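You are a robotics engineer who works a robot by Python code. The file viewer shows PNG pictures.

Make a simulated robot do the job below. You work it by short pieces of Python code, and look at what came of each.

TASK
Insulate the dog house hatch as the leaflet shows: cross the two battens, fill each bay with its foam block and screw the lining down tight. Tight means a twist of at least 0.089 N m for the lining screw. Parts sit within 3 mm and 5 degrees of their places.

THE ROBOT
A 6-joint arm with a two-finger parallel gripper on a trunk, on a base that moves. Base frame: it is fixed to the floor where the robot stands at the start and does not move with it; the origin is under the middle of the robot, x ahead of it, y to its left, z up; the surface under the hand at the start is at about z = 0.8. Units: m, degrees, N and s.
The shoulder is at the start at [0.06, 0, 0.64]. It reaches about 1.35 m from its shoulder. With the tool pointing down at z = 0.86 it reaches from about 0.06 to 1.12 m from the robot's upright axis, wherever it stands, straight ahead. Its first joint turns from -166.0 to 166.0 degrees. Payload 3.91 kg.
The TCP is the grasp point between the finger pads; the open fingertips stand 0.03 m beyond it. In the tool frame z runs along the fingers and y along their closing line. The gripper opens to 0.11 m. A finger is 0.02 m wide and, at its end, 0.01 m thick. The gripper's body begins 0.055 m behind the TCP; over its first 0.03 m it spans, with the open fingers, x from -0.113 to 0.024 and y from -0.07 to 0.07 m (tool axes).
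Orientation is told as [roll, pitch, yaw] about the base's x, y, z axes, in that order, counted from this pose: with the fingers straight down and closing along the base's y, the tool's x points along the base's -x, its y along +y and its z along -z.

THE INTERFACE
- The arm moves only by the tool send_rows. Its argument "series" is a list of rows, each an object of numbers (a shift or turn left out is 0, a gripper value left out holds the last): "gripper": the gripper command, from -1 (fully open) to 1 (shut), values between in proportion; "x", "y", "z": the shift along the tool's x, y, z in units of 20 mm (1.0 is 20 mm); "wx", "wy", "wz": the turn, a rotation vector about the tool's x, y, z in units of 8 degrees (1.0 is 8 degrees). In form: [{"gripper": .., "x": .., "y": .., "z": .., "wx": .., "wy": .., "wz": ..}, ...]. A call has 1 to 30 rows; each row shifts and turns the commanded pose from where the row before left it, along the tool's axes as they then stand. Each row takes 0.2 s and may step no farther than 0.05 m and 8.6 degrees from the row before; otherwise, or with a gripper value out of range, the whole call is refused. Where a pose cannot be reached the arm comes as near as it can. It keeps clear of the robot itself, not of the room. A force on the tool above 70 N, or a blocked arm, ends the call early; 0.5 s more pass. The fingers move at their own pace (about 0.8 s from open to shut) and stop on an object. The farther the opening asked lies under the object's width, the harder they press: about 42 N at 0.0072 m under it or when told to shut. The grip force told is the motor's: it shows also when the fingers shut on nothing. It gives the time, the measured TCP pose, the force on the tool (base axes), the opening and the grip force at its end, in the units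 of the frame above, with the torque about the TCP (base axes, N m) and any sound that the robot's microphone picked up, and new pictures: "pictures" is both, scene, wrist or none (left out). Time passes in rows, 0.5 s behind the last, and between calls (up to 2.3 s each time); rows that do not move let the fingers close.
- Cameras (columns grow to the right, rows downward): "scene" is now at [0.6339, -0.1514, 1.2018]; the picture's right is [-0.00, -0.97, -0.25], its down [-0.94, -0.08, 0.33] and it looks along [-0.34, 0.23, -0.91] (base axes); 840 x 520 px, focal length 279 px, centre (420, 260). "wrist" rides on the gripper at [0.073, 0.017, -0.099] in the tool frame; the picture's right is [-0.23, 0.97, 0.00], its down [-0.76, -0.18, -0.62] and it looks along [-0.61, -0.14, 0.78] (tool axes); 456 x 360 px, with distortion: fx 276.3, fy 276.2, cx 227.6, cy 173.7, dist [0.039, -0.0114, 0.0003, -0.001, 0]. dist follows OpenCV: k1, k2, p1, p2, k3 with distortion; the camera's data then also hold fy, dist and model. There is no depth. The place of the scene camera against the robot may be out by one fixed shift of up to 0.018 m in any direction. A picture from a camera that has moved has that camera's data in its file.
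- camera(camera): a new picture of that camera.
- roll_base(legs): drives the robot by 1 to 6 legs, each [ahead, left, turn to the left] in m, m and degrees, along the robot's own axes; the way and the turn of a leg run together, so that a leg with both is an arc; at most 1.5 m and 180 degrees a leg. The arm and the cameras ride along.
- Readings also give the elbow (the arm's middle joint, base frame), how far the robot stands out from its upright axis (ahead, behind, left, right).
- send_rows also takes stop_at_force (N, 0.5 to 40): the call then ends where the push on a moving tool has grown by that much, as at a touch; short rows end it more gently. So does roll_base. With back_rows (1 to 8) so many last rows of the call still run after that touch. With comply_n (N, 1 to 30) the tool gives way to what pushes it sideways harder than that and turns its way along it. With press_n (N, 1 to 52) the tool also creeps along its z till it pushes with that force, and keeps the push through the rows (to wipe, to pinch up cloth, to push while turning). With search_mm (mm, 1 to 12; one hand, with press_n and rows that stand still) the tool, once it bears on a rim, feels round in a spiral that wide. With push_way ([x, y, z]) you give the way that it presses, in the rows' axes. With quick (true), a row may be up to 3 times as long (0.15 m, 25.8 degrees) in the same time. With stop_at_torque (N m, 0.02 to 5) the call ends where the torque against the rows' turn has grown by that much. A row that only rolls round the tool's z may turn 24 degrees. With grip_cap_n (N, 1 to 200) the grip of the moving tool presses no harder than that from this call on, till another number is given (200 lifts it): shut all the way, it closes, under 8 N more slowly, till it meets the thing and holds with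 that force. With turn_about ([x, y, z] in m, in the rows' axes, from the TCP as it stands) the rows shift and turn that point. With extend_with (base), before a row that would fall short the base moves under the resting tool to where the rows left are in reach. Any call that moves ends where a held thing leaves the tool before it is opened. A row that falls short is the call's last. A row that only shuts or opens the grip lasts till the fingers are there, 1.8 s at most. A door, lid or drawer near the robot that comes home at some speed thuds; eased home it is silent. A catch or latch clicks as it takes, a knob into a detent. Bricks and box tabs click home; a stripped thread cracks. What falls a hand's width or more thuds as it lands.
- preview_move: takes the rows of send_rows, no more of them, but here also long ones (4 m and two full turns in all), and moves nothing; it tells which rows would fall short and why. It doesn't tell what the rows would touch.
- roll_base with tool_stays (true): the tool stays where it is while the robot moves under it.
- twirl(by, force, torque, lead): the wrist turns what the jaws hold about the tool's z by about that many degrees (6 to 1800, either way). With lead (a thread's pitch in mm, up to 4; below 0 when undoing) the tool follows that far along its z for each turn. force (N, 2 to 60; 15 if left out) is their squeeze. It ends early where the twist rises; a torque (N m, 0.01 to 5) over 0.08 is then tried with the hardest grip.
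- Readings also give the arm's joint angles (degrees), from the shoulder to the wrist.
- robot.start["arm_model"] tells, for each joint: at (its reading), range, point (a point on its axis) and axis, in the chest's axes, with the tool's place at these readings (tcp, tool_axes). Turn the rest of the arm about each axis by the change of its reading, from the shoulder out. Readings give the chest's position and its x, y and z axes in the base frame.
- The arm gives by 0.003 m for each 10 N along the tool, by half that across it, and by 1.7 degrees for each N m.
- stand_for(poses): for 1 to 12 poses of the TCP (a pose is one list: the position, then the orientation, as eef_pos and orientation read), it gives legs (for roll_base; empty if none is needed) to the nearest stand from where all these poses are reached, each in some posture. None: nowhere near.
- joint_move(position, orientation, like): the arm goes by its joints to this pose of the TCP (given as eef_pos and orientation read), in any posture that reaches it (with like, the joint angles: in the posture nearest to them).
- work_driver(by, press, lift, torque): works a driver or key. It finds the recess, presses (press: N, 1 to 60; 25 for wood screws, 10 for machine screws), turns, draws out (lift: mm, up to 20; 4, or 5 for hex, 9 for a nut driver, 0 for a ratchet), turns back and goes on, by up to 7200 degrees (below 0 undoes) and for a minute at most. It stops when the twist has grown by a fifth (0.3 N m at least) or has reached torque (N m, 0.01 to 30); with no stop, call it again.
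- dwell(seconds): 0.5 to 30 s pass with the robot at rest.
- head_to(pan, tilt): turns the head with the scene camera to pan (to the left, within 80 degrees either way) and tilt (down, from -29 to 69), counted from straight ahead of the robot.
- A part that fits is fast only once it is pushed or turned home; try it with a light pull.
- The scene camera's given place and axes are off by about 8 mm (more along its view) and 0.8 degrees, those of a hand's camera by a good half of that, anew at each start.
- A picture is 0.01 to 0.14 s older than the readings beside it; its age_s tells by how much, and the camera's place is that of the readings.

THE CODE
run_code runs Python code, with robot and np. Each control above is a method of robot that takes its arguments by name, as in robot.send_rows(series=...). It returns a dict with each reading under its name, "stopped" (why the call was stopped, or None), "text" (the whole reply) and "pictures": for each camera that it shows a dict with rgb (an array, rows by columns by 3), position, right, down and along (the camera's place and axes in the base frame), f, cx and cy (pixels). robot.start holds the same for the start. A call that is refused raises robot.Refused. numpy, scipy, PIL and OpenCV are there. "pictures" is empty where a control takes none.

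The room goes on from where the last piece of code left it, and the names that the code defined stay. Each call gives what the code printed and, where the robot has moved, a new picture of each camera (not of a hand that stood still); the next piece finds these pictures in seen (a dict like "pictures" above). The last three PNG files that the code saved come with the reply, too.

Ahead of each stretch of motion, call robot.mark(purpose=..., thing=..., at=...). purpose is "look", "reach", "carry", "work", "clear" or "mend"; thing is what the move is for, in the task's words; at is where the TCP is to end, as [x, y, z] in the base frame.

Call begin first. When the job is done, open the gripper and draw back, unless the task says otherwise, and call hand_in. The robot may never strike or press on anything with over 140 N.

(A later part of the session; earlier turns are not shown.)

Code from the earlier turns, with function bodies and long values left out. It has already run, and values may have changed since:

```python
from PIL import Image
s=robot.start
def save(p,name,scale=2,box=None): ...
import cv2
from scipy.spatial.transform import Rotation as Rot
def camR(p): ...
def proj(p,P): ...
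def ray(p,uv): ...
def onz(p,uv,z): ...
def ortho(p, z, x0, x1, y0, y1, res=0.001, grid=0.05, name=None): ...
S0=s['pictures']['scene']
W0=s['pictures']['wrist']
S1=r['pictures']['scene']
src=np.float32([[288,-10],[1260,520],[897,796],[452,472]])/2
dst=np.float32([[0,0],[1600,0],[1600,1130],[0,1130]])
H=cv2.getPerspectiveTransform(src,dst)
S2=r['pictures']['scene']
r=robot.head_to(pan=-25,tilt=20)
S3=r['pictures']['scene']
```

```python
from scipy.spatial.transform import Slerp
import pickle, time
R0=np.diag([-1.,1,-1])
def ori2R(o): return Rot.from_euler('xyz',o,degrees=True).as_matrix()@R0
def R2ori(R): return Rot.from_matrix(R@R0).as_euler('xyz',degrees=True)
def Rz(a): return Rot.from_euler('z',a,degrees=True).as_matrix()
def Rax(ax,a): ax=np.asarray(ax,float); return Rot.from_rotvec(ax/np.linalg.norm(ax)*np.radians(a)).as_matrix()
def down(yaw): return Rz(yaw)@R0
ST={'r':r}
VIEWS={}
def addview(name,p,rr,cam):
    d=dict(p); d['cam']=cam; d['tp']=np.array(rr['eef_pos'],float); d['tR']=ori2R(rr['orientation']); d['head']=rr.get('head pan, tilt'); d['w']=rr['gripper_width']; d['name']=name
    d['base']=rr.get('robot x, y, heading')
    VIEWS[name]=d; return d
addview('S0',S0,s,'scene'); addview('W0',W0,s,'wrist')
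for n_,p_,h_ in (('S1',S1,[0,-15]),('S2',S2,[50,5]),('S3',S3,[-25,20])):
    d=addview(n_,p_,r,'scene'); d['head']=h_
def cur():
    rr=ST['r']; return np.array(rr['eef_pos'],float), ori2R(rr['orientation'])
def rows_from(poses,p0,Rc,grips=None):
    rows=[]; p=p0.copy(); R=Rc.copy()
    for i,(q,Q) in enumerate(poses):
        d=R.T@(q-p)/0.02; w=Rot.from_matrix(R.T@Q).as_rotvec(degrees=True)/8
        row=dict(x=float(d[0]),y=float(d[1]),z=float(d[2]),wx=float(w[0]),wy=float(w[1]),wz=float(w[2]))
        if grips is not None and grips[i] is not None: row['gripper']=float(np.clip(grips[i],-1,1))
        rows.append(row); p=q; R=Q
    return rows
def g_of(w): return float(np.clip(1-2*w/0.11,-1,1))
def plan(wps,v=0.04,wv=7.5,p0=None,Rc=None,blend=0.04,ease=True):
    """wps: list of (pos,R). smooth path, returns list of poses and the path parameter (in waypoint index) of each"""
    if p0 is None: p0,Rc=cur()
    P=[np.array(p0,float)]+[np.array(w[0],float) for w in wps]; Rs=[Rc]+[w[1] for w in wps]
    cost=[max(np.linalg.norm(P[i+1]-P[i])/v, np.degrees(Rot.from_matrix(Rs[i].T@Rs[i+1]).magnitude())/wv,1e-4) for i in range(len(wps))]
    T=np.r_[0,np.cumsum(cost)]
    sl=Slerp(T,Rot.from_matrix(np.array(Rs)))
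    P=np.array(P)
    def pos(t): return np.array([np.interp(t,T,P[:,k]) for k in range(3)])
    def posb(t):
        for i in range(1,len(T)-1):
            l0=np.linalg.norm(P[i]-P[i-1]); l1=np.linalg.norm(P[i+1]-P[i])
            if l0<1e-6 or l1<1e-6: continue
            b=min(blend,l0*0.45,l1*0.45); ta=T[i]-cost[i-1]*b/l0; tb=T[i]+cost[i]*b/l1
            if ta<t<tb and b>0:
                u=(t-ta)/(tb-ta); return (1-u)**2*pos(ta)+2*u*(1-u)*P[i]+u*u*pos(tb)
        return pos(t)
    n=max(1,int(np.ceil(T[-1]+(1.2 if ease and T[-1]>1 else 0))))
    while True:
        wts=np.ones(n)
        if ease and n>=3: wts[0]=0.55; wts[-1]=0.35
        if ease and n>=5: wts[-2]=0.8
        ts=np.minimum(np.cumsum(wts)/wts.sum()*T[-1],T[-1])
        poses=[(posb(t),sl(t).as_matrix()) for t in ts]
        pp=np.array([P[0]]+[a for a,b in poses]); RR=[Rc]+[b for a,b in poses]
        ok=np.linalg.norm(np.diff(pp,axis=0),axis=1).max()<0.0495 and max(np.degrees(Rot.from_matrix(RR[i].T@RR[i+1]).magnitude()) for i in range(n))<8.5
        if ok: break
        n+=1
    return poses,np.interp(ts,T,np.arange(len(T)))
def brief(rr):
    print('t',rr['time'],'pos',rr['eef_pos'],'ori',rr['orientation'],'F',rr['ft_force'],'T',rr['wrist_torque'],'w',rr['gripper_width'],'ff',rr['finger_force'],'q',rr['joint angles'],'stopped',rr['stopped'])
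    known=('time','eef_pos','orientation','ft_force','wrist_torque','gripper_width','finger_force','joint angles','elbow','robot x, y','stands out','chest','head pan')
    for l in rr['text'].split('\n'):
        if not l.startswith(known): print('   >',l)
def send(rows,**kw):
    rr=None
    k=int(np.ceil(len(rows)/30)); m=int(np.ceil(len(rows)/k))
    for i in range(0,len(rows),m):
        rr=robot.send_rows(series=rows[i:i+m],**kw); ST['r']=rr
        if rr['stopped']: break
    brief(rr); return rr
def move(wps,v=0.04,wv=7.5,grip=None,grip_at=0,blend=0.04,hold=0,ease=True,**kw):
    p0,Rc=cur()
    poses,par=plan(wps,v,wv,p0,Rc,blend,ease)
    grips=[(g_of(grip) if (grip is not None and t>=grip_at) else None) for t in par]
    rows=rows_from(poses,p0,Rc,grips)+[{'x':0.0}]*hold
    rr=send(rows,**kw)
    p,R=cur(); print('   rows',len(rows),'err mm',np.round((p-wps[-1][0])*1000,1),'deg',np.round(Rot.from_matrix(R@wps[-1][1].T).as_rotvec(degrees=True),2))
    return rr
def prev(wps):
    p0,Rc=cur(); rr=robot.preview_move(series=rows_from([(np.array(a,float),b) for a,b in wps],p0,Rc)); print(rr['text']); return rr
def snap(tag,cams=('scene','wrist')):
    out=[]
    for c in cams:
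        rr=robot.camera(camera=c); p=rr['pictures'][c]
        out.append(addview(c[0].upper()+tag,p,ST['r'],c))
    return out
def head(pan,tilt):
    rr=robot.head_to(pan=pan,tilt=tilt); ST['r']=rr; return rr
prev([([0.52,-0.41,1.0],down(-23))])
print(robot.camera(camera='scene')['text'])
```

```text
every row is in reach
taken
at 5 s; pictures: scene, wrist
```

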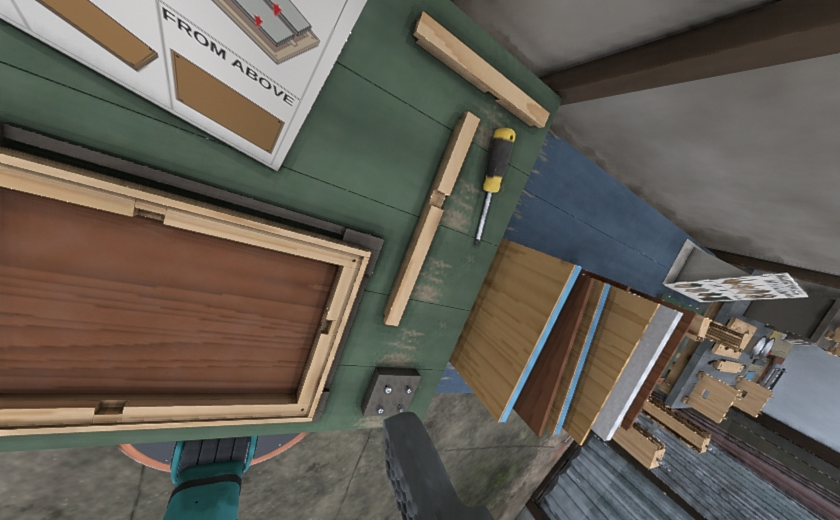

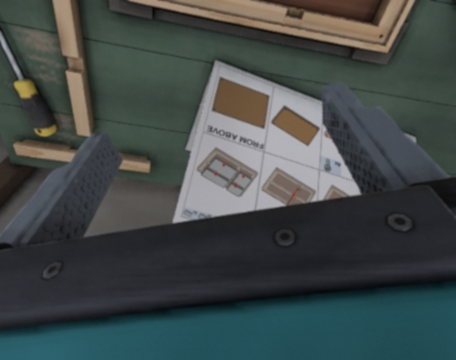

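```python
robot.mark(purpose="reach",thing="long batten",at=[0.52,-0.415,0.99])
move([([0.525,-0.34,1.11],down(-15)),([0.52,-0.415,0.99],down(-23))],grip=0.06,blend=0.06)
head(0,20)
a,b=snap('4')
print({k:v for k,v in a.items() if k!='rgb'})
save(a,'s.png',2)
```

```text
t 8.1 pos [0.5196, -0.4153, 0.9927] ori [-0.2, 0.1, -22.8] F [-0.6, 0.1, -0.5] T [-0.01, 0.04, -0.02] w 0.0602 ff 0.0 q [42.1, 2.0, 0.0, 96.0, -0.1, 81.8, -19.4] stopped None
   > joints allow a turn about the tool's z of: [190.0, -150.0]
   rows 10 err mm [-0.4 -0.3  2.7] deg [-0.15  0.17  0.2 ]
{'position': array([ 0.5815, -0.4411,  1.0023]), 'right': array([-0.3856, -0.9227,  0.0038]), 'down': array([-0.8658,  0.3632,  0.3443]), 'along': array([-0.319 ,  0.1294, -0.9389]), 'f': 278.8, 'cx': 420.0, 'cy': 260.0, 'age_s': 0.08, 'cam': 'scene', 'tp': array([ 0.5195, -0.4151,  0.9925]), 'tR': array([[-0.92186175,  0.38750761, -0.00296163],
       [ 0.387515  ,  0.9218599 , -0.00254157],
       [ 0.00174533, -0.00349065, -0.99999238]]), 'head': [-0.1, 20.1], 'w': 0.0602, 'name': 'S4', 'base': [-0.0001, -0.0007, 0.0]}
at 9 s; pictures: scene, wrist, s.png
```

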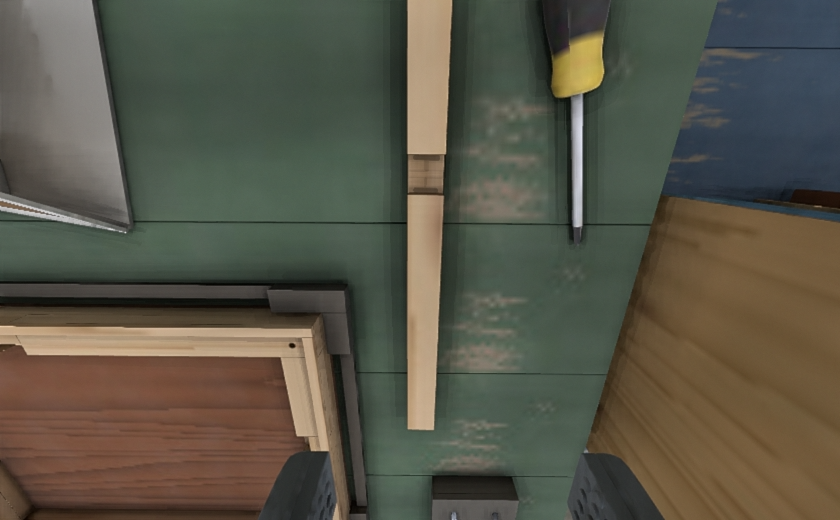

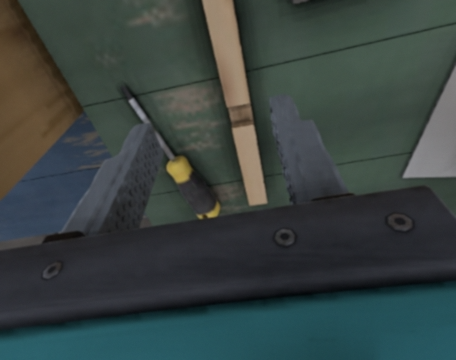

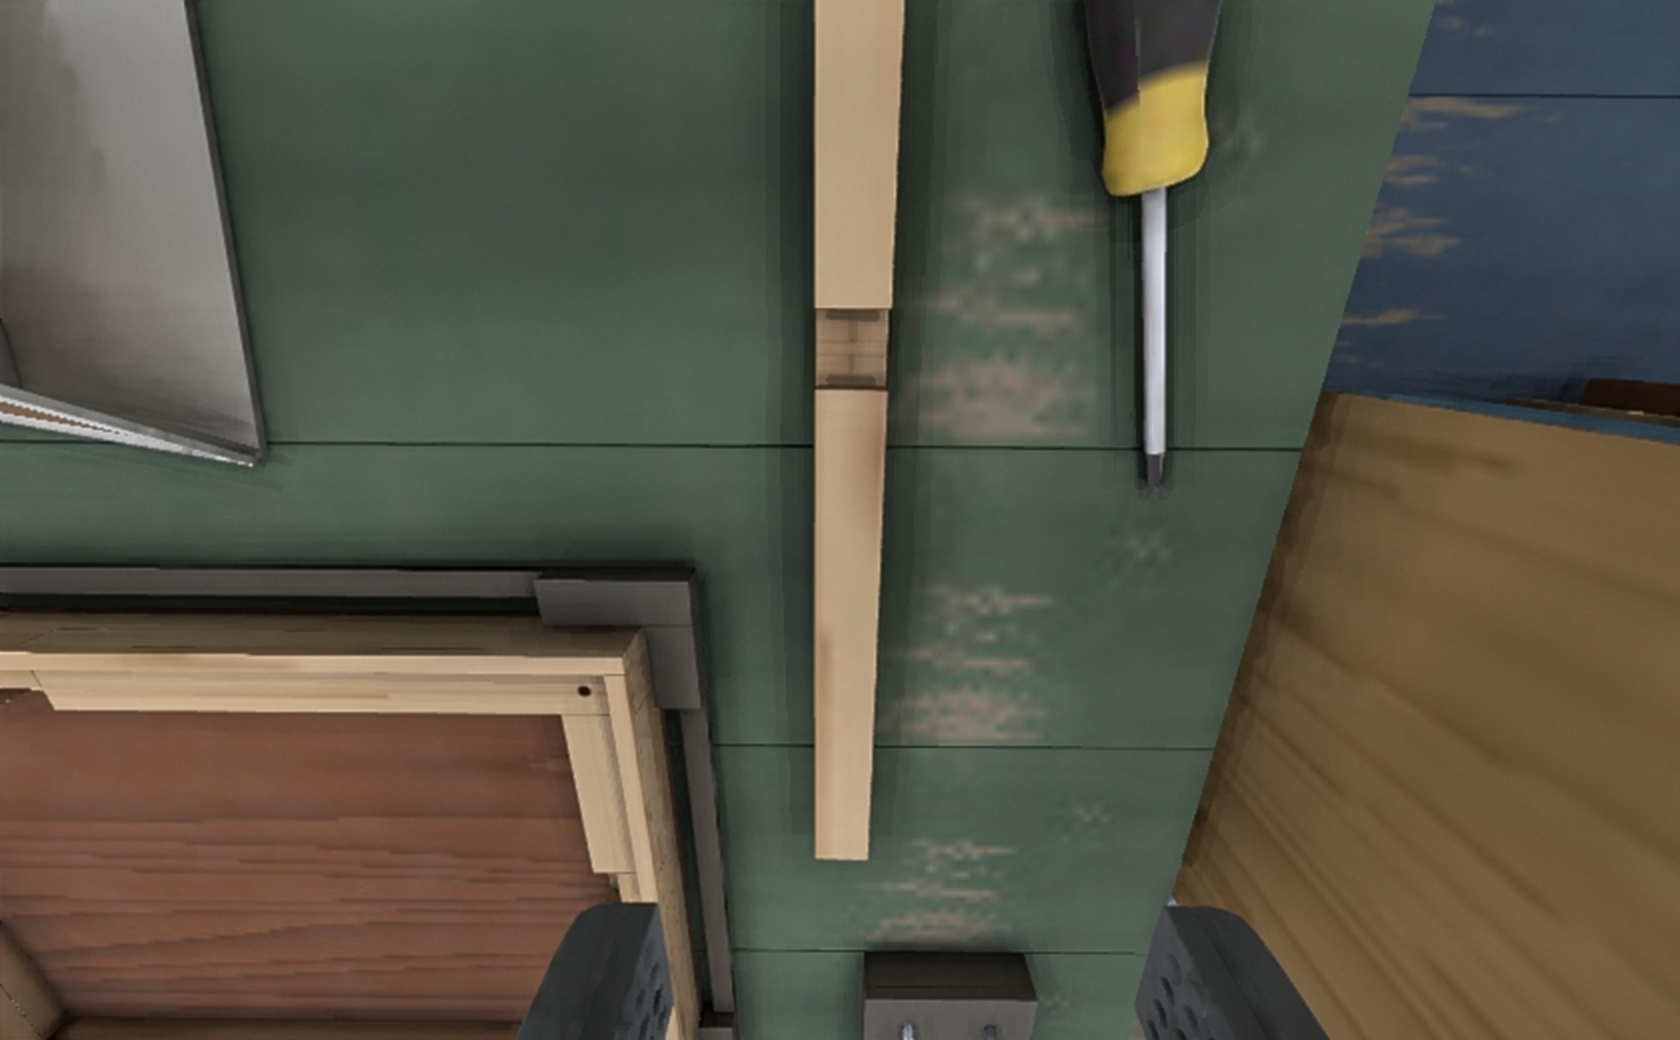

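```python
def crop(v,cx,cy,hw=40,hh=30,sc=8,pts=None,grid=10):
    p=VIEWS[v] if isinstance(v,str) else v
    x0=int(round(cx-hw)); y0=int(round(cy-hh))
    M=np.float32([[sc,0,-x0*sc+ (sc-1)/2],[0,sc,-y0*sc+(sc-1)/2]])
    im=cv2.warpAffine(p['rgb'],M,(2*hw*sc,2*hh*sc),flags=cv2.INTER_CUBIC)
    f=lambda u,w:(int(round((u-x0)*sc+(sc-1)/2)),int(round((w-y0)*sc+(sc-1)/2)))
    if grid:
        for u in range(int(np.ceil(x0/grid)*grid),x0+2*hw,grid):
            X=f(u,0)[0]; cv2.line(im,(X,0),(X,6),(255,255,0),1); cv2.putText(im,str(u),(X-12,18),0,0.38,(255,255,0),1)
            for w in range(int(np.ceil(y0/grid)*grid),y0+2*hh,grid): cv2.circle(im,f(u,w),1,(0,255,255),-1)
        for w in range(int(np.ceil(y0/grid)*grid),y0+2*hh,grid):
            Y=f(0,w)[1]; cv2.line(im,(0,Y),(6,Y),(255,255,0),1); cv2.putText(im,str(w),(8,Y+4),0,0.38,(255,255,0),1)
    if pts is not None:
        for u,w in pts:
            if abs(u)<5000: cv2.drawMarker(im,f(u,w),(255,0,0),cv2.MARKER_CROSS,9,1)
    cv2.putText(im,p.get('name',''),(im.shape[1]-50,im.shape[0]-6),0,0.5,(255,255,255),1)
    return im
def tile(ims,nc,name):
    h=max(i.shape[0] for i in ims)+4; w=max(i.shape[1] for i in ims)+4; nr=int(np.ceil(len(ims)/nc))
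    T=np.zeros((nr*h,nc*w,3),np.uint8)
    for k,i in enumerate(ims): T[(k//nc)*h:(k//nc)*h+i.shape[0],(k%nc)*w:(k%nc)*w+i.shape[1]]=i
    Image.fromarray(T).save(name)
# hole at far right corner etc: rough points
rough={'hFR':onz(S0,[[605.5,275]],0.83)[0],'hFL':onz(S0,[[360,158]],0.83)[0],'hNL':onz(S0,[[317,302]],0.83)[0],'hNR':onz(S0,[[503,402]],0.83)[0]}
ims=[]
for k,P in rough.items():
    for n_,v in VIEWS.items():
        uv=proj(v,P)[0]; H_,W_=v['rgb'].shape[:2]
        if 0<uv[0]<W_ and 0<uv[1]<H_: ims.append(crop(n_,*uv,20,16,8)); print(k,n_,uv.round(1))
tile(ims,5,'t.png')
```

```text
hFR S0 [605.5 275. ]
hFR S3 [350.5 260.9]
hFR S4 [286.8 349.6]
hFL S0 [360. 158.]
hFL W0 [374.  32.]
hFL S1 [254.1 393.3]
hFL S2 [610.2 259. ]
hNL S0 [317. 302.]
hNL S2 [529.8 399.4]
hNR S0 [503. 402.]
hNR S3 [298.3 411.2]
at 9 s; pictures: t.png
```

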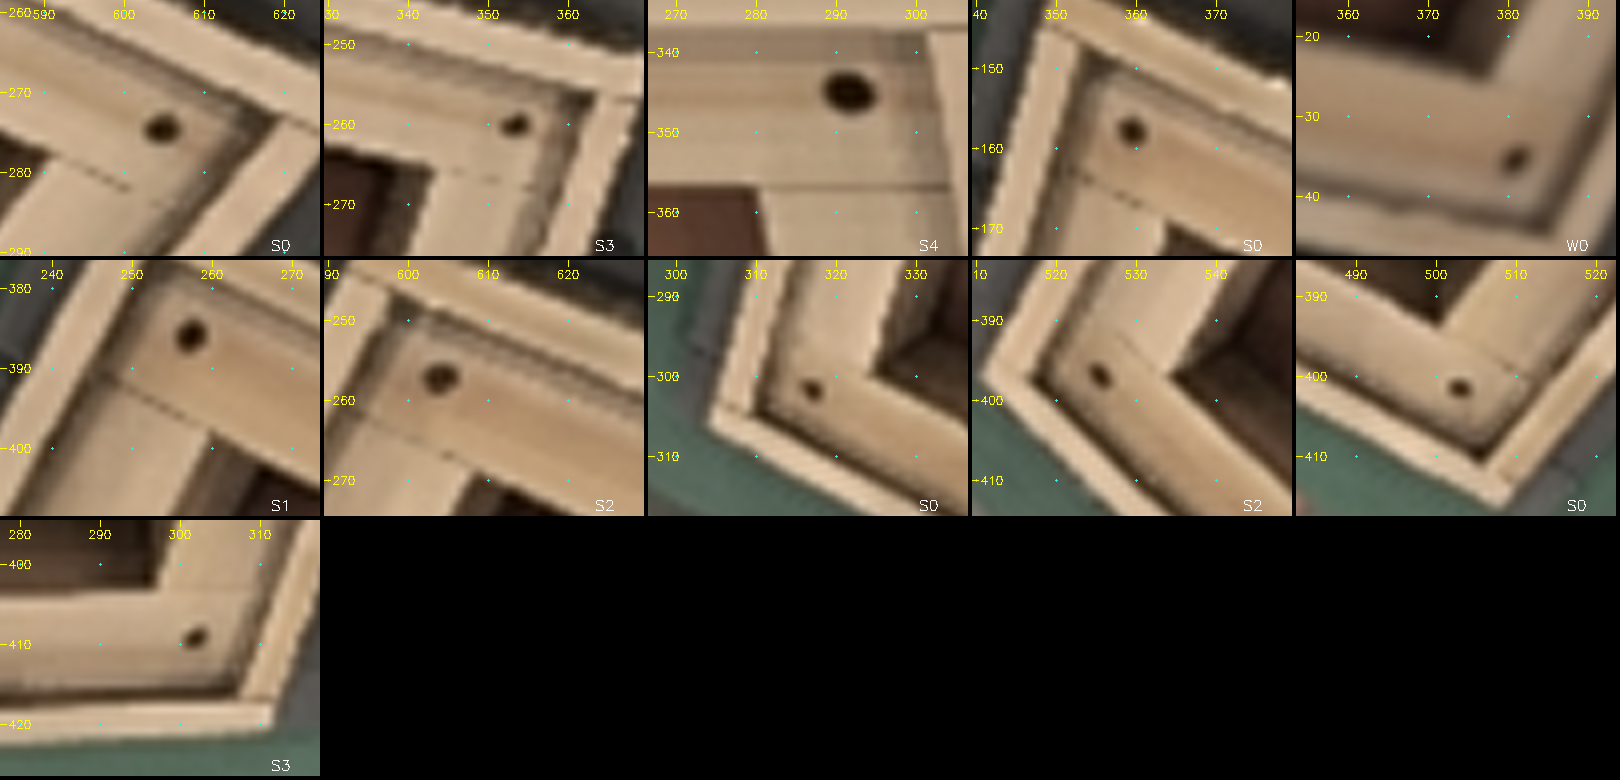

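```python
from scipy.optimize import least_squares
from scipy.sparse import lil_matrix
CAL=np.zeros(18)  # scene: rot(3) dcam(3) dtool(3) dbase(3); wrist: rot(3) dcam(3)
DV={}             # per view pose correction
def cv_(v,cal=None,dv=None):
    v=VIEWS[v] if isinstance(v,str) else v
    cal=CAL if cal is None else cal
    if dv is None: dv=DV.get(v['name'],np.zeros(6))
    R=camR(v); U,_,Vt=np.linalg.svd(R); R=U@Vt
    if v['cam']=='scene':
        pos=v['position']+R.T@cal[3:6]+v['tR']@cal[6:9]+cal[9:12]; Rn=Rot.from_rotvec(cal[0:3]).as_matrix()@R
    else:
        pos=v['position']+R.T@cal[15:18]; Rn=Rot.from_rotvec(cal[12:15]).as_matrix()@R
    Rn=Rn@Rot.from_rotvec(dv[3:]).as_matrix().T
    d=dict(v); d['position']=pos+dv[:3]; d['right'],d['down'],d['along']=Rn; return d
def blob(v,uv,r=5,dark=True):
    g=cv2.cvtColor(VIEWS[v]['rgb'],cv2.COLOR_RGB2GRAY).astype(float)
    u,w=uv
    for _ in range(3):
        x0,y0=int(round(u)),int(round(w)); pa=g[y0-r:y0+r+1,x0-r:x0+r+1]
        yy,xx=np.mgrid[y0-r:y0+r+1,x0-r:x0+r+1]
        if not dark: pa=-pa
        bg=np.percentile(pa,70); m=np.clip(bg-pa-0.3*(bg-pa.min()),0,None)*((xx-u)**2+(yy-w)**2<=r*r)
        u,w=(m*xx).sum()/m.sum(),(m*yy).sum()/m.sum()
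    return [u,w]
def selfmask(v):
    # pixels that show the hand itself
    H_,W_=v['rgb'].shape[:2]; m=np.ones((H_,W_),np.uint8)*255; c=cv_(v)
    for sg in (-1,1):
        w=v['w']/2
        pts=np.array([[x,sg*y,z] for x in(-0.018,0.018) for y in (w-0.004,w+0.024) for z in np.linspace(-0.06,0.036,25)])
        Pw=v['tp']+pts@v['tR'].T; q=(Pw-c['position'])@camR(c).T; Pw=Pw[q[:,2]>0.012]
        if len(Pw)>2:
            uv=np.clip(proj(c,Pw),-3000,3000); cv2.fillConvexPoly(m,cv2.convexHull(uv.astype(np.int32)),0)
    if v['cam']=='wrist': cv2.fillPoly(m,[np.array([[0,238],[456,172],[456,360],[0,360]])],0)
    m[:4]=0;m[-4:]=0;m[:,:4]=0;m[:,-4:]=0
    return m
def orthog(v,z,box,res):
    c=cv_(v); x0,x1,y0,y1=box
    im=ortho(c,z,x0,x1,y0,y1,res,None)
    c2=dict(c); c2['rgb']=selfmask(VIEWS[v]); m=ortho(c2,z,x0,x1,y0,y1,res,None)>250
    xs=np.arange(x1,x0,-res); ys=np.arange(y1,y0,-res); X,Y=np.meshgrid(xs,ys,indexing='ij')
    dz=c['position'][2]-z; d=np.sqrt((X-c['position'][0])**2+(Y-c['position'][1])**2+dz*dz)
    m&=(dz/d>0.42)
    g=np.log(im.astype(np.float32).mean(2)+12)
    return g,m,c
def automatch(names,z=0.82,box=(0.1,0.95,-0.72,0.5),res=0.001,hw=11,sr=22,ncc=0.9,maxn=250,excl=None,refs=None):
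    O={n:orthog(n,z,box,res) for n in names}; tr=[]
    toP=lambda cc,rr:[box[1]-rr*res,box[3]-cc*res,z]
    for n in (refs or names):
        g,m,c=O[n]; me=cv2.erode(m.astype(np.uint8),np.ones((2*hw+3,2*hw+3),np.uint8))
        cs=cv2.goodFeaturesToTrack(cv2.GaussianBlur(g,(0,0),1.2),maxn,0.004,12,mask=me,blockSize=9)
        if cs is None: continue
        for cc,rr in cs.reshape(-1,2).astype(int):
            if excl is not None and excl(toP(cc,rr)): continue
            T=g[rr-hw:rr+hw+1,cc-hw:cc+hw+1]
            if T.shape!=(2*hw+1,2*hw+1): continue
            ob={n:proj(c,toP(cc,rr))[0]}
            for n2 in names:
                if n2==n: continue
                g2,m2,c2=O[n2]; a=hw+sr
                if rr-a<0 or cc-a<0 or rr+a+1>g.shape[0] or cc+a+1>g.shape[1] or not m2[rr,cc]: continue
                M=cv2.matchTemplate(g2[rr-a:rr+a+1,cc-a:cc+a+1],T,cv2.TM_CCOEFF_NORMED)
                i,j=np.unravel_index(M.argmax(),M.shape)
                if M[i,j]<ncc or min(i,j)<2 or max(i,j)>2*sr-2: continue
                r2,c2_=rr-sr+i,cc-sr+j
                if not m2[r2-hw:r2+hw+1,c2_-hw:c2_+hw+1].all(): continue
                M2=M.copy(); M2[max(0,i-4):i+5,max(0,j-4):j+5]=-1
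                if M2.max()>M[i,j]-0.03: continue
                N=M[i-1:i+2,j-1:j+2].astype(float); gr=np.array([(N[2,1]-N[0,1])/2,(N[1,2]-N[1,0])/2])
                Hs=np.array([[N[2,1]+N[0,1]-2*N[1,1],(N[2,2]+N[0,0]-N[0,2]-N[2,0])/4],[0,N[1,2]+N[1,0]-2*N[1,1]]]); Hs[1,0]=Hs[0,1]
                if np.linalg.eigvalsh(Hs).max()>-0.003: continue
                dd=-np.linalg.solve(Hs,gr)
                if np.abs(dd).max()>1: continue
                ob[n2]=proj(c2,toP(c2_+dd[1],r2+dd[0]))[0]
            if len(ob)>=2: tr.append(ob)
    return tr
def tri(ob,cams=None):
    A=np.zeros((3,3)); b=np.zeros(3)
    for n,uv in ob.items():
        c=cams[n] if cams else cv_(n); d=ray(c,uv)[0]; M=np.eye(3)-np.outer(d,d); A+=M; b+=M@c['position']
    return np.linalg.solve(A+1e-9*np.eye(3),b)
TR=automatch(['S0','S1','S2','S3','S4','W0','W4'],sr=28)
print(len(TR), {n:sum(n in t for t in TR) for n in VIEWS})
ims=[crop('S4',320,470,40,30,8),crop('S4',590,470,40,30,8),crop('W4',145,135,40,30,8),crop('W4',283,110,40,30,8),crop('W0',105,150,40,30,8),crop('W0',335,100,40,30,8),crop('S0',375,450,40,30,8),crop('S3',400,430,40,30,8)]
tile(ims,2,'t.png')
```

```text
459 {'S0': 304, 'W0': 125, 'S1': 237, 'S2': 142, 'S3': 263, 'S4': 118, 'W4': 54}
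at 9 s; pictures: t.png
```

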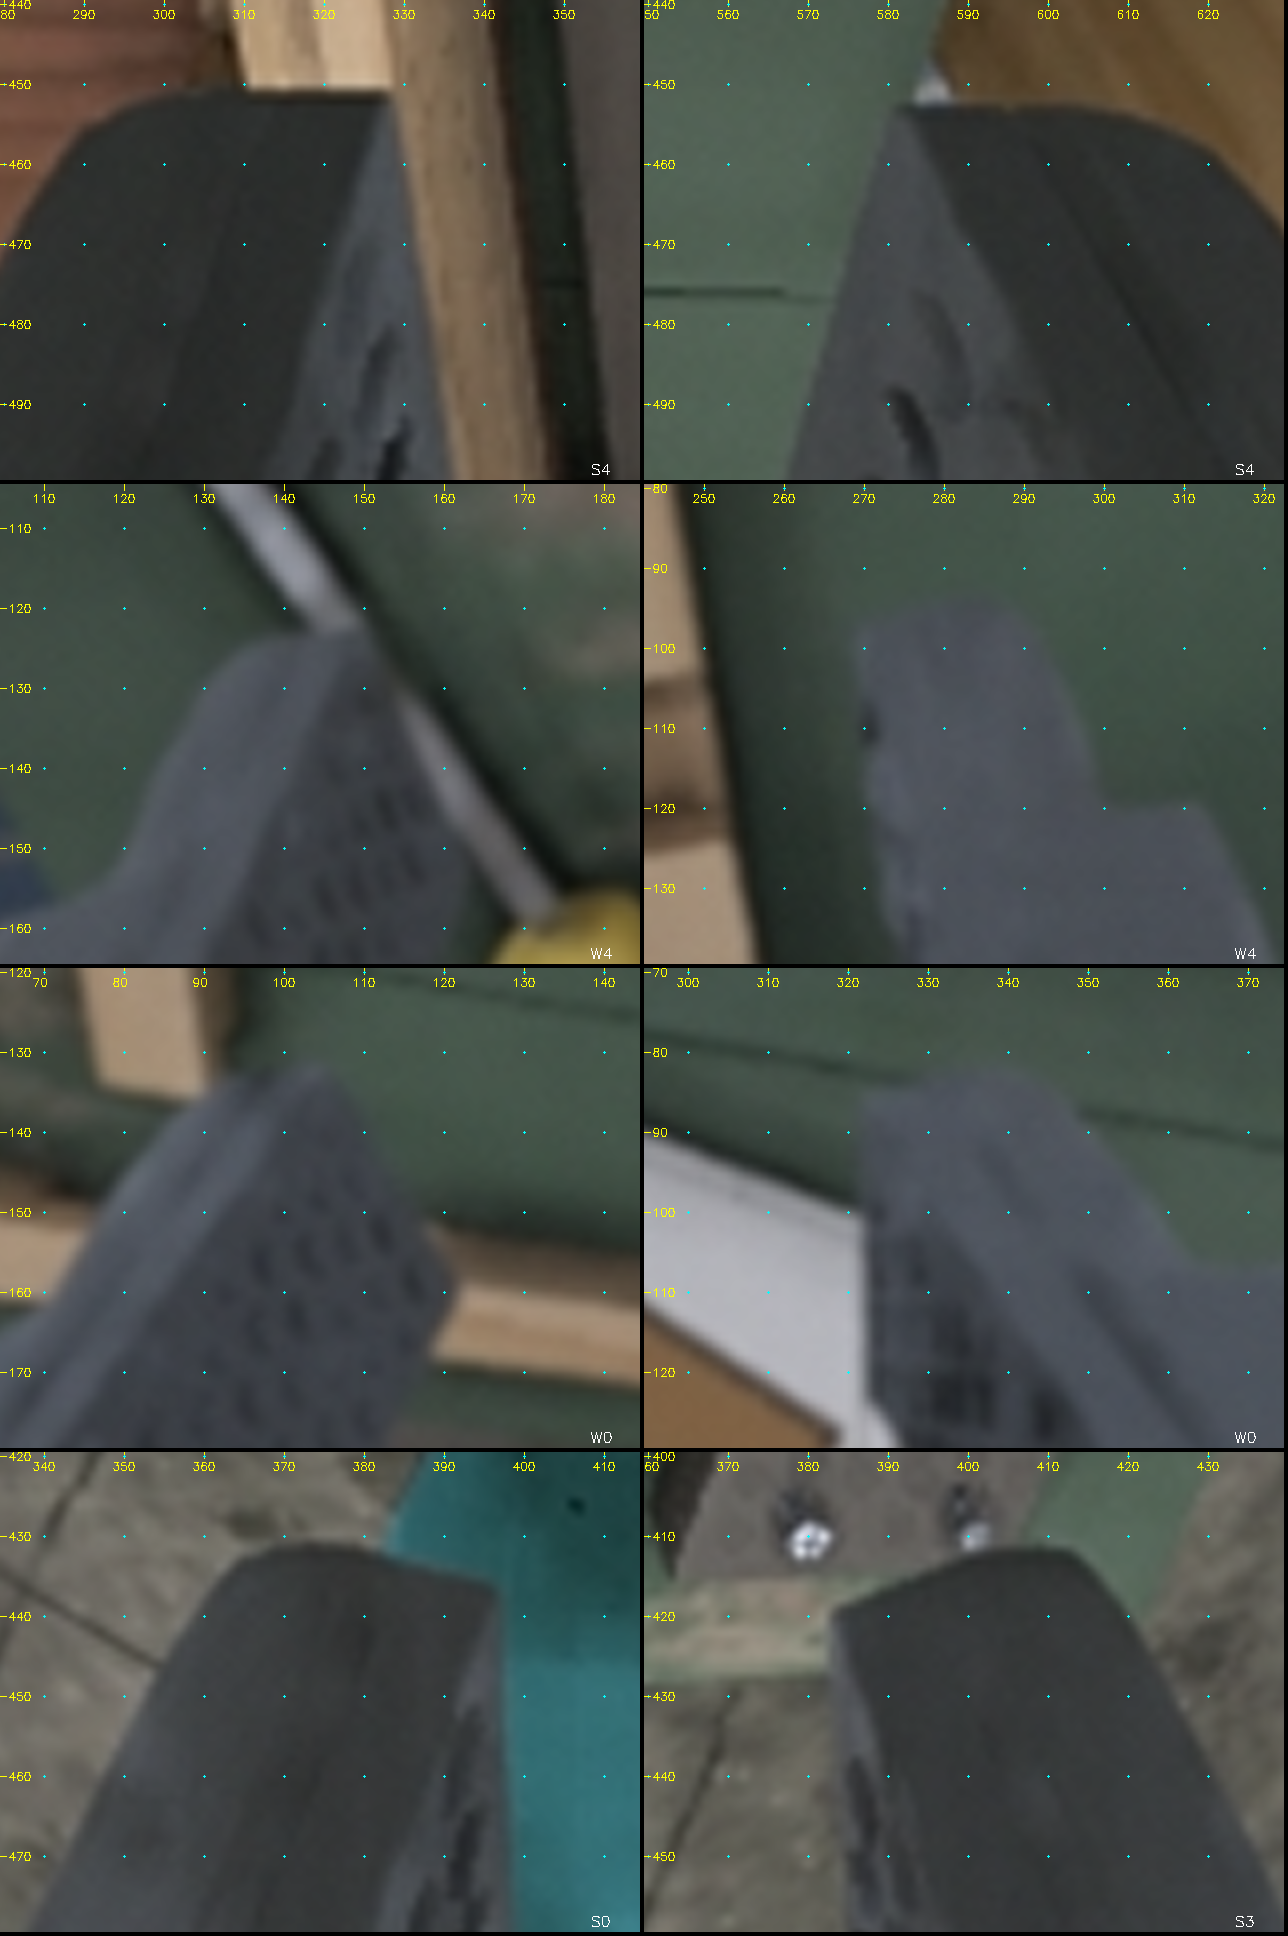

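```python
FOBS=[('S4',-1,1,(328.3,450.8)),('S4',-1,-1,(581.2,452.3)),('S0',-1,1,(396.8,436.3)),('S3',-1,-1,(382.8,419.6)),
('W4',1,-1,(149.5,121.8)),('W4',1,1,(268.7,97.3)),('W0',1,-1,(104,131)),('W0',-1,-1,(122.5,158.5)),('W0',1,1,(321.7,85.5))]
MAN={'hFR':{'S0':blob('S0',(604.7,274.6)),'S3':blob('S3',(353.5,260)),'S4':blob('S4',(291.7,345),7)},
'hFL':{'S0':blob('S0',(359.5,158)),'W0':blob('W0',(381,35.5),4),'S1':blob('S1',(257.3,386)),'S2':blob('S2',(604,257.3))},
'hNL':{'S0':blob('S0',(317,301.7),3),'S2':blob('S2',(525.5,397),3)},
'hNR':{'S0':blob('S0',(503,401.5),3),'S3':blob('S3',(302,409.2),3)}}
FING=np.array([0.01,0.0,0.03])
def BA(tracks,names,man=None,iters=3,free_cal=True,verbose=True,sp=0.0004,sr=0.001):
    global CAL,FING
    man=MAN if man is None else man
    names=list(names); nv=len(names); idx={n:i for i,n in enumerate(names)}
    al=[({n:u for n,u in t.items() if n in idx},1.0) for t in tracks]+[({n:u for n,u in t.items() if n in idx},2.5) for t in man.values()]
    al=[a for a in al if len(a[0])>=2]
    sig=np.r_[[0.012]*3,0.005,0.005,0.008,[0.008]*3,[0.006]*3,[0.008]*3,0.003,0.003,0.005]
    x=np.r_[CAL,FING,np.concatenate([DV.get(n,np.zeros(6)) for n in names])]
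    CAL0=CAL.copy()
    for it in range(iters):
        pi=np.array([k for k,(t,w) in enumerate(al) for n in t]); vi=np.array([idx[n] for t,w in al for n in t]); uv=np.array([t[n] for t,w in al for n in t],float); wt=np.array([w*(0.6 if n[0]=='W' else 1) for t,w in al for n in t])
        nrm=np.zeros((len(uv),2))
        for i,n in enumerate(names):
            m=vi==i
            if m.any():
                v=VIEWS[n]; c=dict(v); c['right'],c['down'],c['along']=np.eye(3); d=ray(c,uv[m]); nrm[m]=d[:,:2]/d[:,2:]
        def solve(x):
            cams=[cv_(n,x[:18],x[21+6*i:27+6*i]) for i,n in enumerate(names)]
            Rs=np.array([camR(c) for c in cams]); Ps=np.array([c['position'] for c in cams])
            r1=Rs[vi,0]-nrm[:,:1]*Rs[vi,2]; r2=Rs[vi,1]-nrm[:,1:]*Rs[vi,2]; w=wt.copy()
            for _ in range(2):
                M=(r1[:,:,None]*r1[:,None]+r2[:,:,None]*r2[:,None])*(w**2)[:,None,None]
                A=np.zeros((len(al),3,3)); b=np.zeros((len(al),3)); np.add.at(A,pi,M); np.add.at(b,pi,np.einsum('nij,nj->ni',M,Ps[vi]))
                X=np.linalg.solve(A+1e-10*np.eye(3),b[...,None])[...,0]
                dep=np.einsum('ni,ni->n',X[pi]-Ps[vi],Rs[vi,2]); w=wt/np.maximum(np.abs(dep),0.05)
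            D=X[pi]-Ps[vi]; e=np.stack([(D*r1).sum(1),(D*r2).sum(1)],1)/np.maximum(np.abs(dep),0.05)[:,None]*278
            fe=[]
            for n,sx,sy,o in FOBS:
                if n not in idx: continue
                v=VIEWS[n]; c=cv_(n,x[:18],np.zeros(6)); P=v['tp']+v['tR']@np.array([sx*x[18],sy*(v['w']/2+x[19]),x[20]])
                fe.append(proj(c,P)[0]-o)
            return e,np.array(fe).reshape(-1,2),X
        def f(x):
            e,fe,X=solve(x); ew=e*wt[:,None]/0.5; n2=(ew**2).sum(1,keepdims=True); ew=ew*np.sqrt(np.log1p(n2/2+1e-12)*2/(n2+2e-12))
            return np.r_[ew.ravel(),fe.ravel()/0.8,(x[:18]/sig if free_cal else (x[:18]-CAL0)/1e-6),(x[18:21]-[0.01,0,0.03])/[0.0007,0.0007,0.0005],x[21:]/np.tile([sp]*3+[sr]*3,nv)]
        o=least_squares(f,x,x_scale=0.001,max_nfev=25); x=o.x
        e,fe,X=solve(x); en=np.linalg.norm(e,axis=1); mx=np.zeros(len(al)); np.maximum.at(mx,pi,en)
        if it<iters-1: al=[a for a,m,P in zip(al,mx,X) if (m<(3.0 if it==0 else 1.3) and 0.7<P[2]<1.2) or a[1]>1]
    CAL=x[:18].copy(); FING=x[18:21].copy()
    for i,n in enumerate(names): DV[n]=x[21+6*i:27+6*i].copy()
    if verbose:
        sd=np.sqrt(np.diag(np.linalg.inv(o.jac.T@o.jac)))
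        np.set_printoptions(suppress=True,precision=4,linewidth=170)
        print('tracks',len(al),'median px',np.median(en).round(2)); print('cal mm/mrad',(CAL*1000).round(1)); print('sd',(sd[:18]*1000).round(1)); print('fing',FING,'fe',fe.round(1).tolist())
        for n in names: print(n,(DV[n]*1000).round(1),end='; ')
        print()
    return [a[0] for a in al if a[1]==1],X
t0=time.time(); TRk,X=BA(TR,['S0','S1','S2','S3','S4','W0','W4']); print(time.time()-t0)
for k,o in MAN.items():
    P=tri(o); print(k,P,{n:(proj(cv_(n),P)[0]-u).round(1).tolist() for n,u in o.items()})
print(np.histogram(X[:,2],np.arange(0.78,0.86,0.004)))
```

```text
tracks 428 median px 0.15
cal mm/mrad [ 0.5  8.8  3.2  0.  -6.6 -8.2 -0.3  0.6 -1.6  3.1  6.8  1.   4.4  1.8  6.5  8.3  2.6  2.5]
sd [1.2 1.2 0.9 0.4 0.8 0.5 1.1 0.7 4.8 0.6 0.7 4.8 2.7 1.8 1.6 0.4 0.5 0.8]
fing [0.0095 0.0007 0.03  ] fe [[0.1, -0.6], [-0.1, 0.6], [-0.2, 0.4], [-0.0, -0.3], [0.2, 0.1], [0.4, -0.5], [1.1, -0.0], [-0.7, 1.0], [-0.6, -0.3]]
S0 [ 0.  -0.3  0.1  0.8 -0.1 -0.2]; S1 [-0.1  0.1  0.2  0.1 -0.4  0.5]; S2 [ 0.   0.2 -0.2 -0.2 -0.   0. ]; S3 [ 0.1  0.   0.  -0.5  0.3 -0.2]; S4 [-0.   0.  -0.2 -0.1  0.2 -0. ]; W0 [-0.1 -0.1  0.  -0.3  0.3 -0. ]; W4 [ 0.   0.1  0.1  0.1 -0.3 -0.2]; 
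5.453246831893921
hFR [ 0.5056 -0.2912  0.8294] {'S0': [0.2, 0.1], 'S3': [-0.2, -0.1], 'S4': [0.1, 0.1]}
hFL [0.6471 0.0417 0.8309] {'S0': [0.1, -0.1], 'W0': [0.0, -0.1], 'S1': [-0.1, 0.0], 'S2': [0.1, -0.0]}
hNL [0.4078 0.1431 0.8322] {'S0': [-0.0, 0.0], 'S2': [0.0, -0.0]}
hNR [ 0.2636 -0.1884  0.8284] {'S0': [-0.0, 0.0], 'S3': [-0.0, -0.0]}
(array([ 0,  1,  2,  4, 64, 51, 21, 28, 30, 18, 44, 27, 34, 28,  6,  6, 12,  2,  1]), array([0.78 , 0.784, 0.788, 0.792, 0.796, 0.8  , 0.804, 0.808, 0.812, 0.816, 0.82 , 0.824, 0.828, 0.832, 0.836, 0.84 , 0.844, 0.848, 0.852, 0.856]))
at 9 s; pictures: none, as the robot has not moved
```

```python
HC=np.array([0.456,-0.0737,0]); HY=-23.1
def H2B(p): return np.asarray(p,float)@Rz(HY).T+HC
def B2H(p): return (np.asarray(p,float)-HC)@Rz(HY)
def hmap(v,z,u0,u1,v0,v1,res=0.0005,grid=0.02,name=None,lines=None):
    c=cv_(v)
    us=np.arange(u1,u0,-res); vs=np.arange(v1,v0,-res); U,V=np.meshgrid(us,vs,indexing='ij')
    uv=proj(c,H2B(np.stack([U.ravel(),V.ravel(),np.full(U.size,z)],1))).astype(np.float32)
    im=cv2.remap(c['rgb'],uv[:,0].reshape(U.shape),uv[:,1].reshape(U.shape),cv2.INTER_CUBIC).copy()
    if grid:
        gu=np.arange(np.ceil(u0/grid-1e-6)*grid,u1,grid); gv=np.arange(np.ceil(v0/grid-1e-6)*grid,v1,grid)
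        for a in gu:
            r_=int(round((u1-a)/res)); cv2.putText(im,'%d'%round(a*1000),(2,r_+4),0,0.38,(255,255,0),1)
            for b in gv: cv2.circle(im,(int(round((v1-b)/res)),r_),1,(0,255,255),-1)
        for b in gv: cv2.putText(im,'%d'%round(b*1000),(int(round((v1-b)/res))-12,12),0,0.38,(255,255,0),1)
    if lines:
        for L in lines: cv2.polylines(im,[np.array([[(v1-b)/res*16,(u1-a)/res*16] for a,b in L]).round().astype(np.int32)],True,(255,0,0),1,cv2.LINE_AA,4)
    cv2.putText(im,c['name'],(im.shape[1]-50,im.shape[0]-6),0,0.5,(255,255,255),1)
    if name: Image.fromarray(im).save(name)
    return im
hmap('S0',0.83,-0.17,0.17,-0.22,0.22,0.0003,0.02,'h0.png')
tile([hmap(n,0.824,-0.02,0.42,-0.40,-0.24,0.0004) for n in ('S3','S4','W4','S1')],4,'h1.png')
```

```text
at 9 s; pictures: h0.png, h1.png
```

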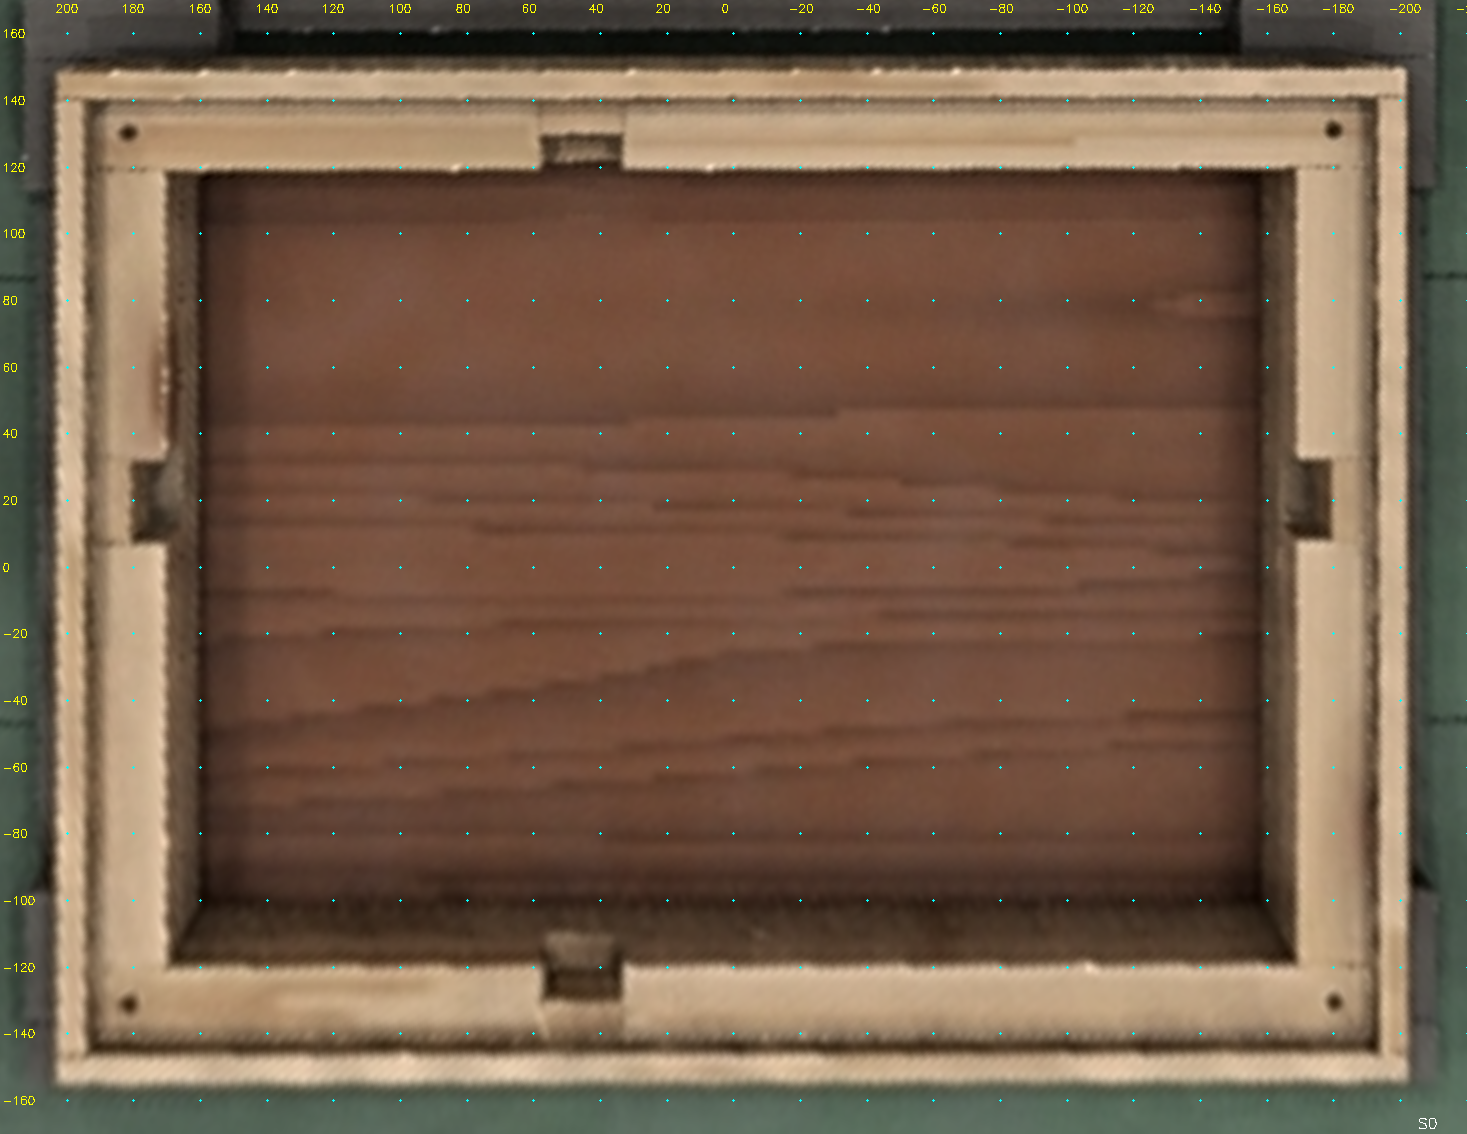

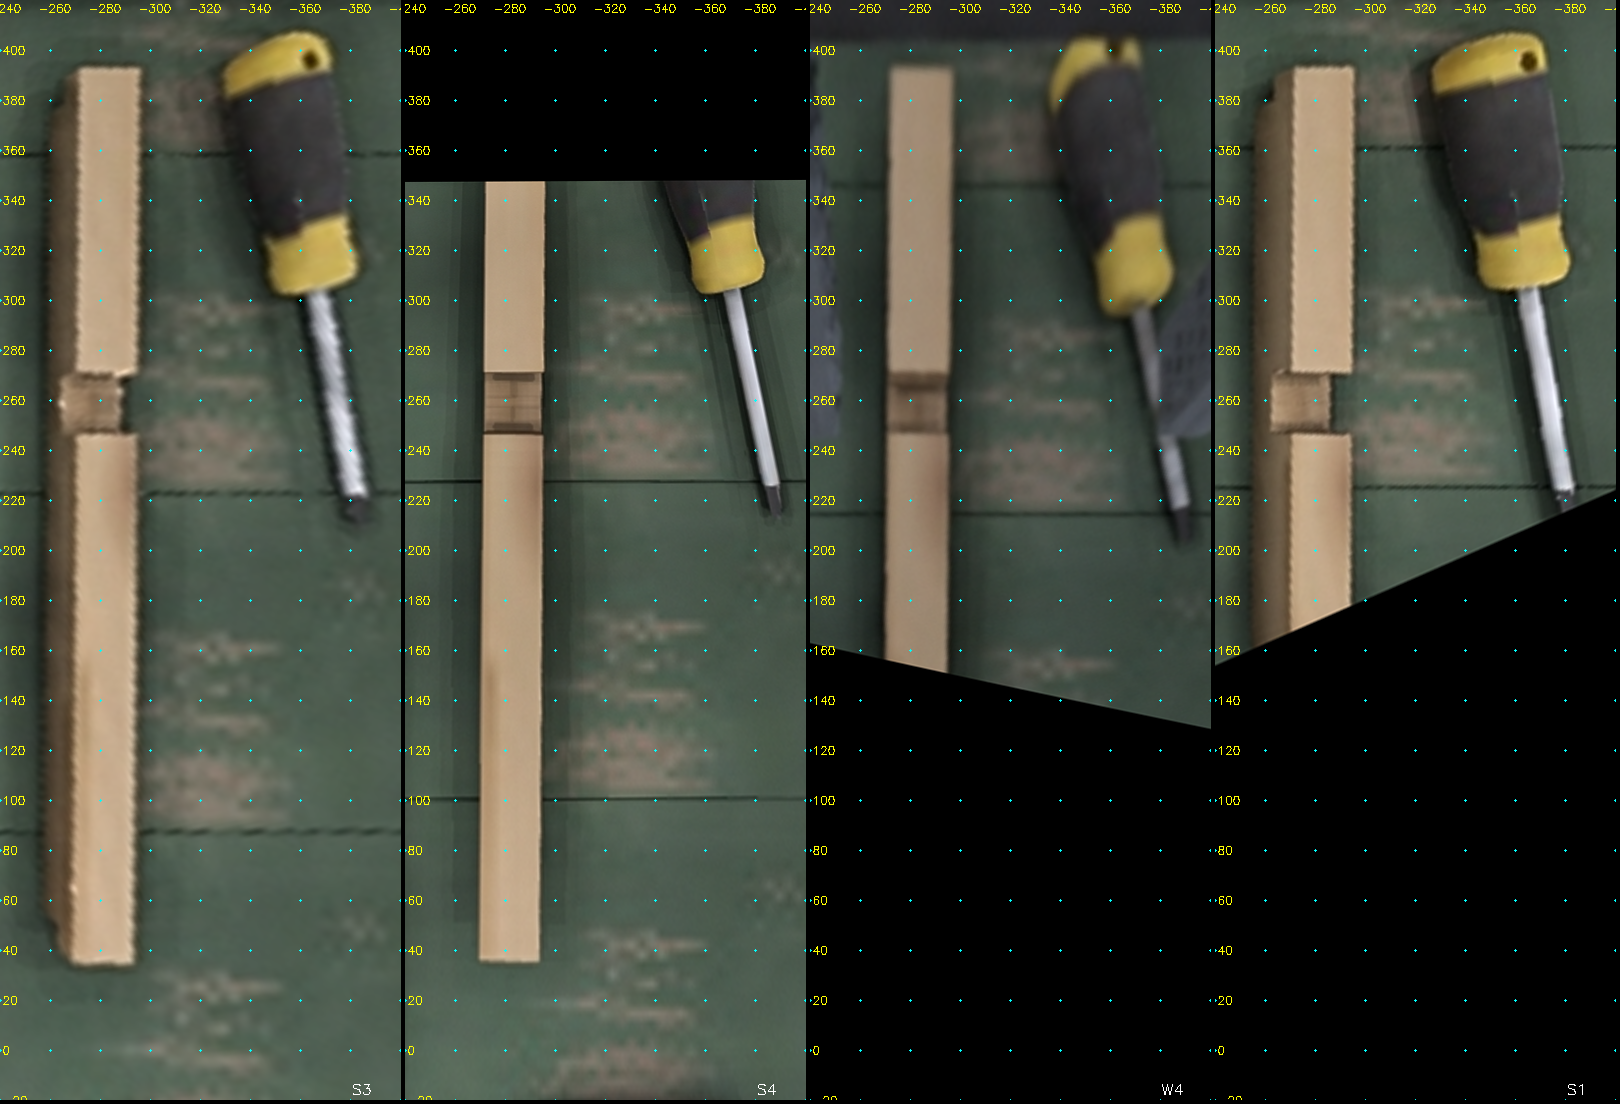

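```python
G1=H2B([0.2143,-0.2827,0.837]); Y1=HY-0.43
robot.mark(purpose="reach",thing="long batten",at=G1.round(4).tolist())
move([(G1+[0,0,0.06],down(Y1)),(G1,down(Y1))],v=0.03,grip=0.045,blend=0.02)
a,b=snap('5')
print(B2H(cur()[0]))
```

```text
t 11.3 pos [0.5407, -0.4178, 0.8354] ori [0.0, -0.2, -23.7] F [-0.4, 0.2, 0.1] T [0.04, 0.01, -0.04] w 0.0455 ff 0.0 q [41.0, 6.7, 0.0, 107.2, 0.0, 65.7, -17.3] stopped None
   > joints allow a turn about the tool's z of: [190.0, -150.0]
   rows 7 err mm [-1.5  0.  -1.6] deg [-0.08 -0.18 -0.17]
[ 0.2129 -0.2833  0.8354]
at 11 s; pictures: scene, wrist
```

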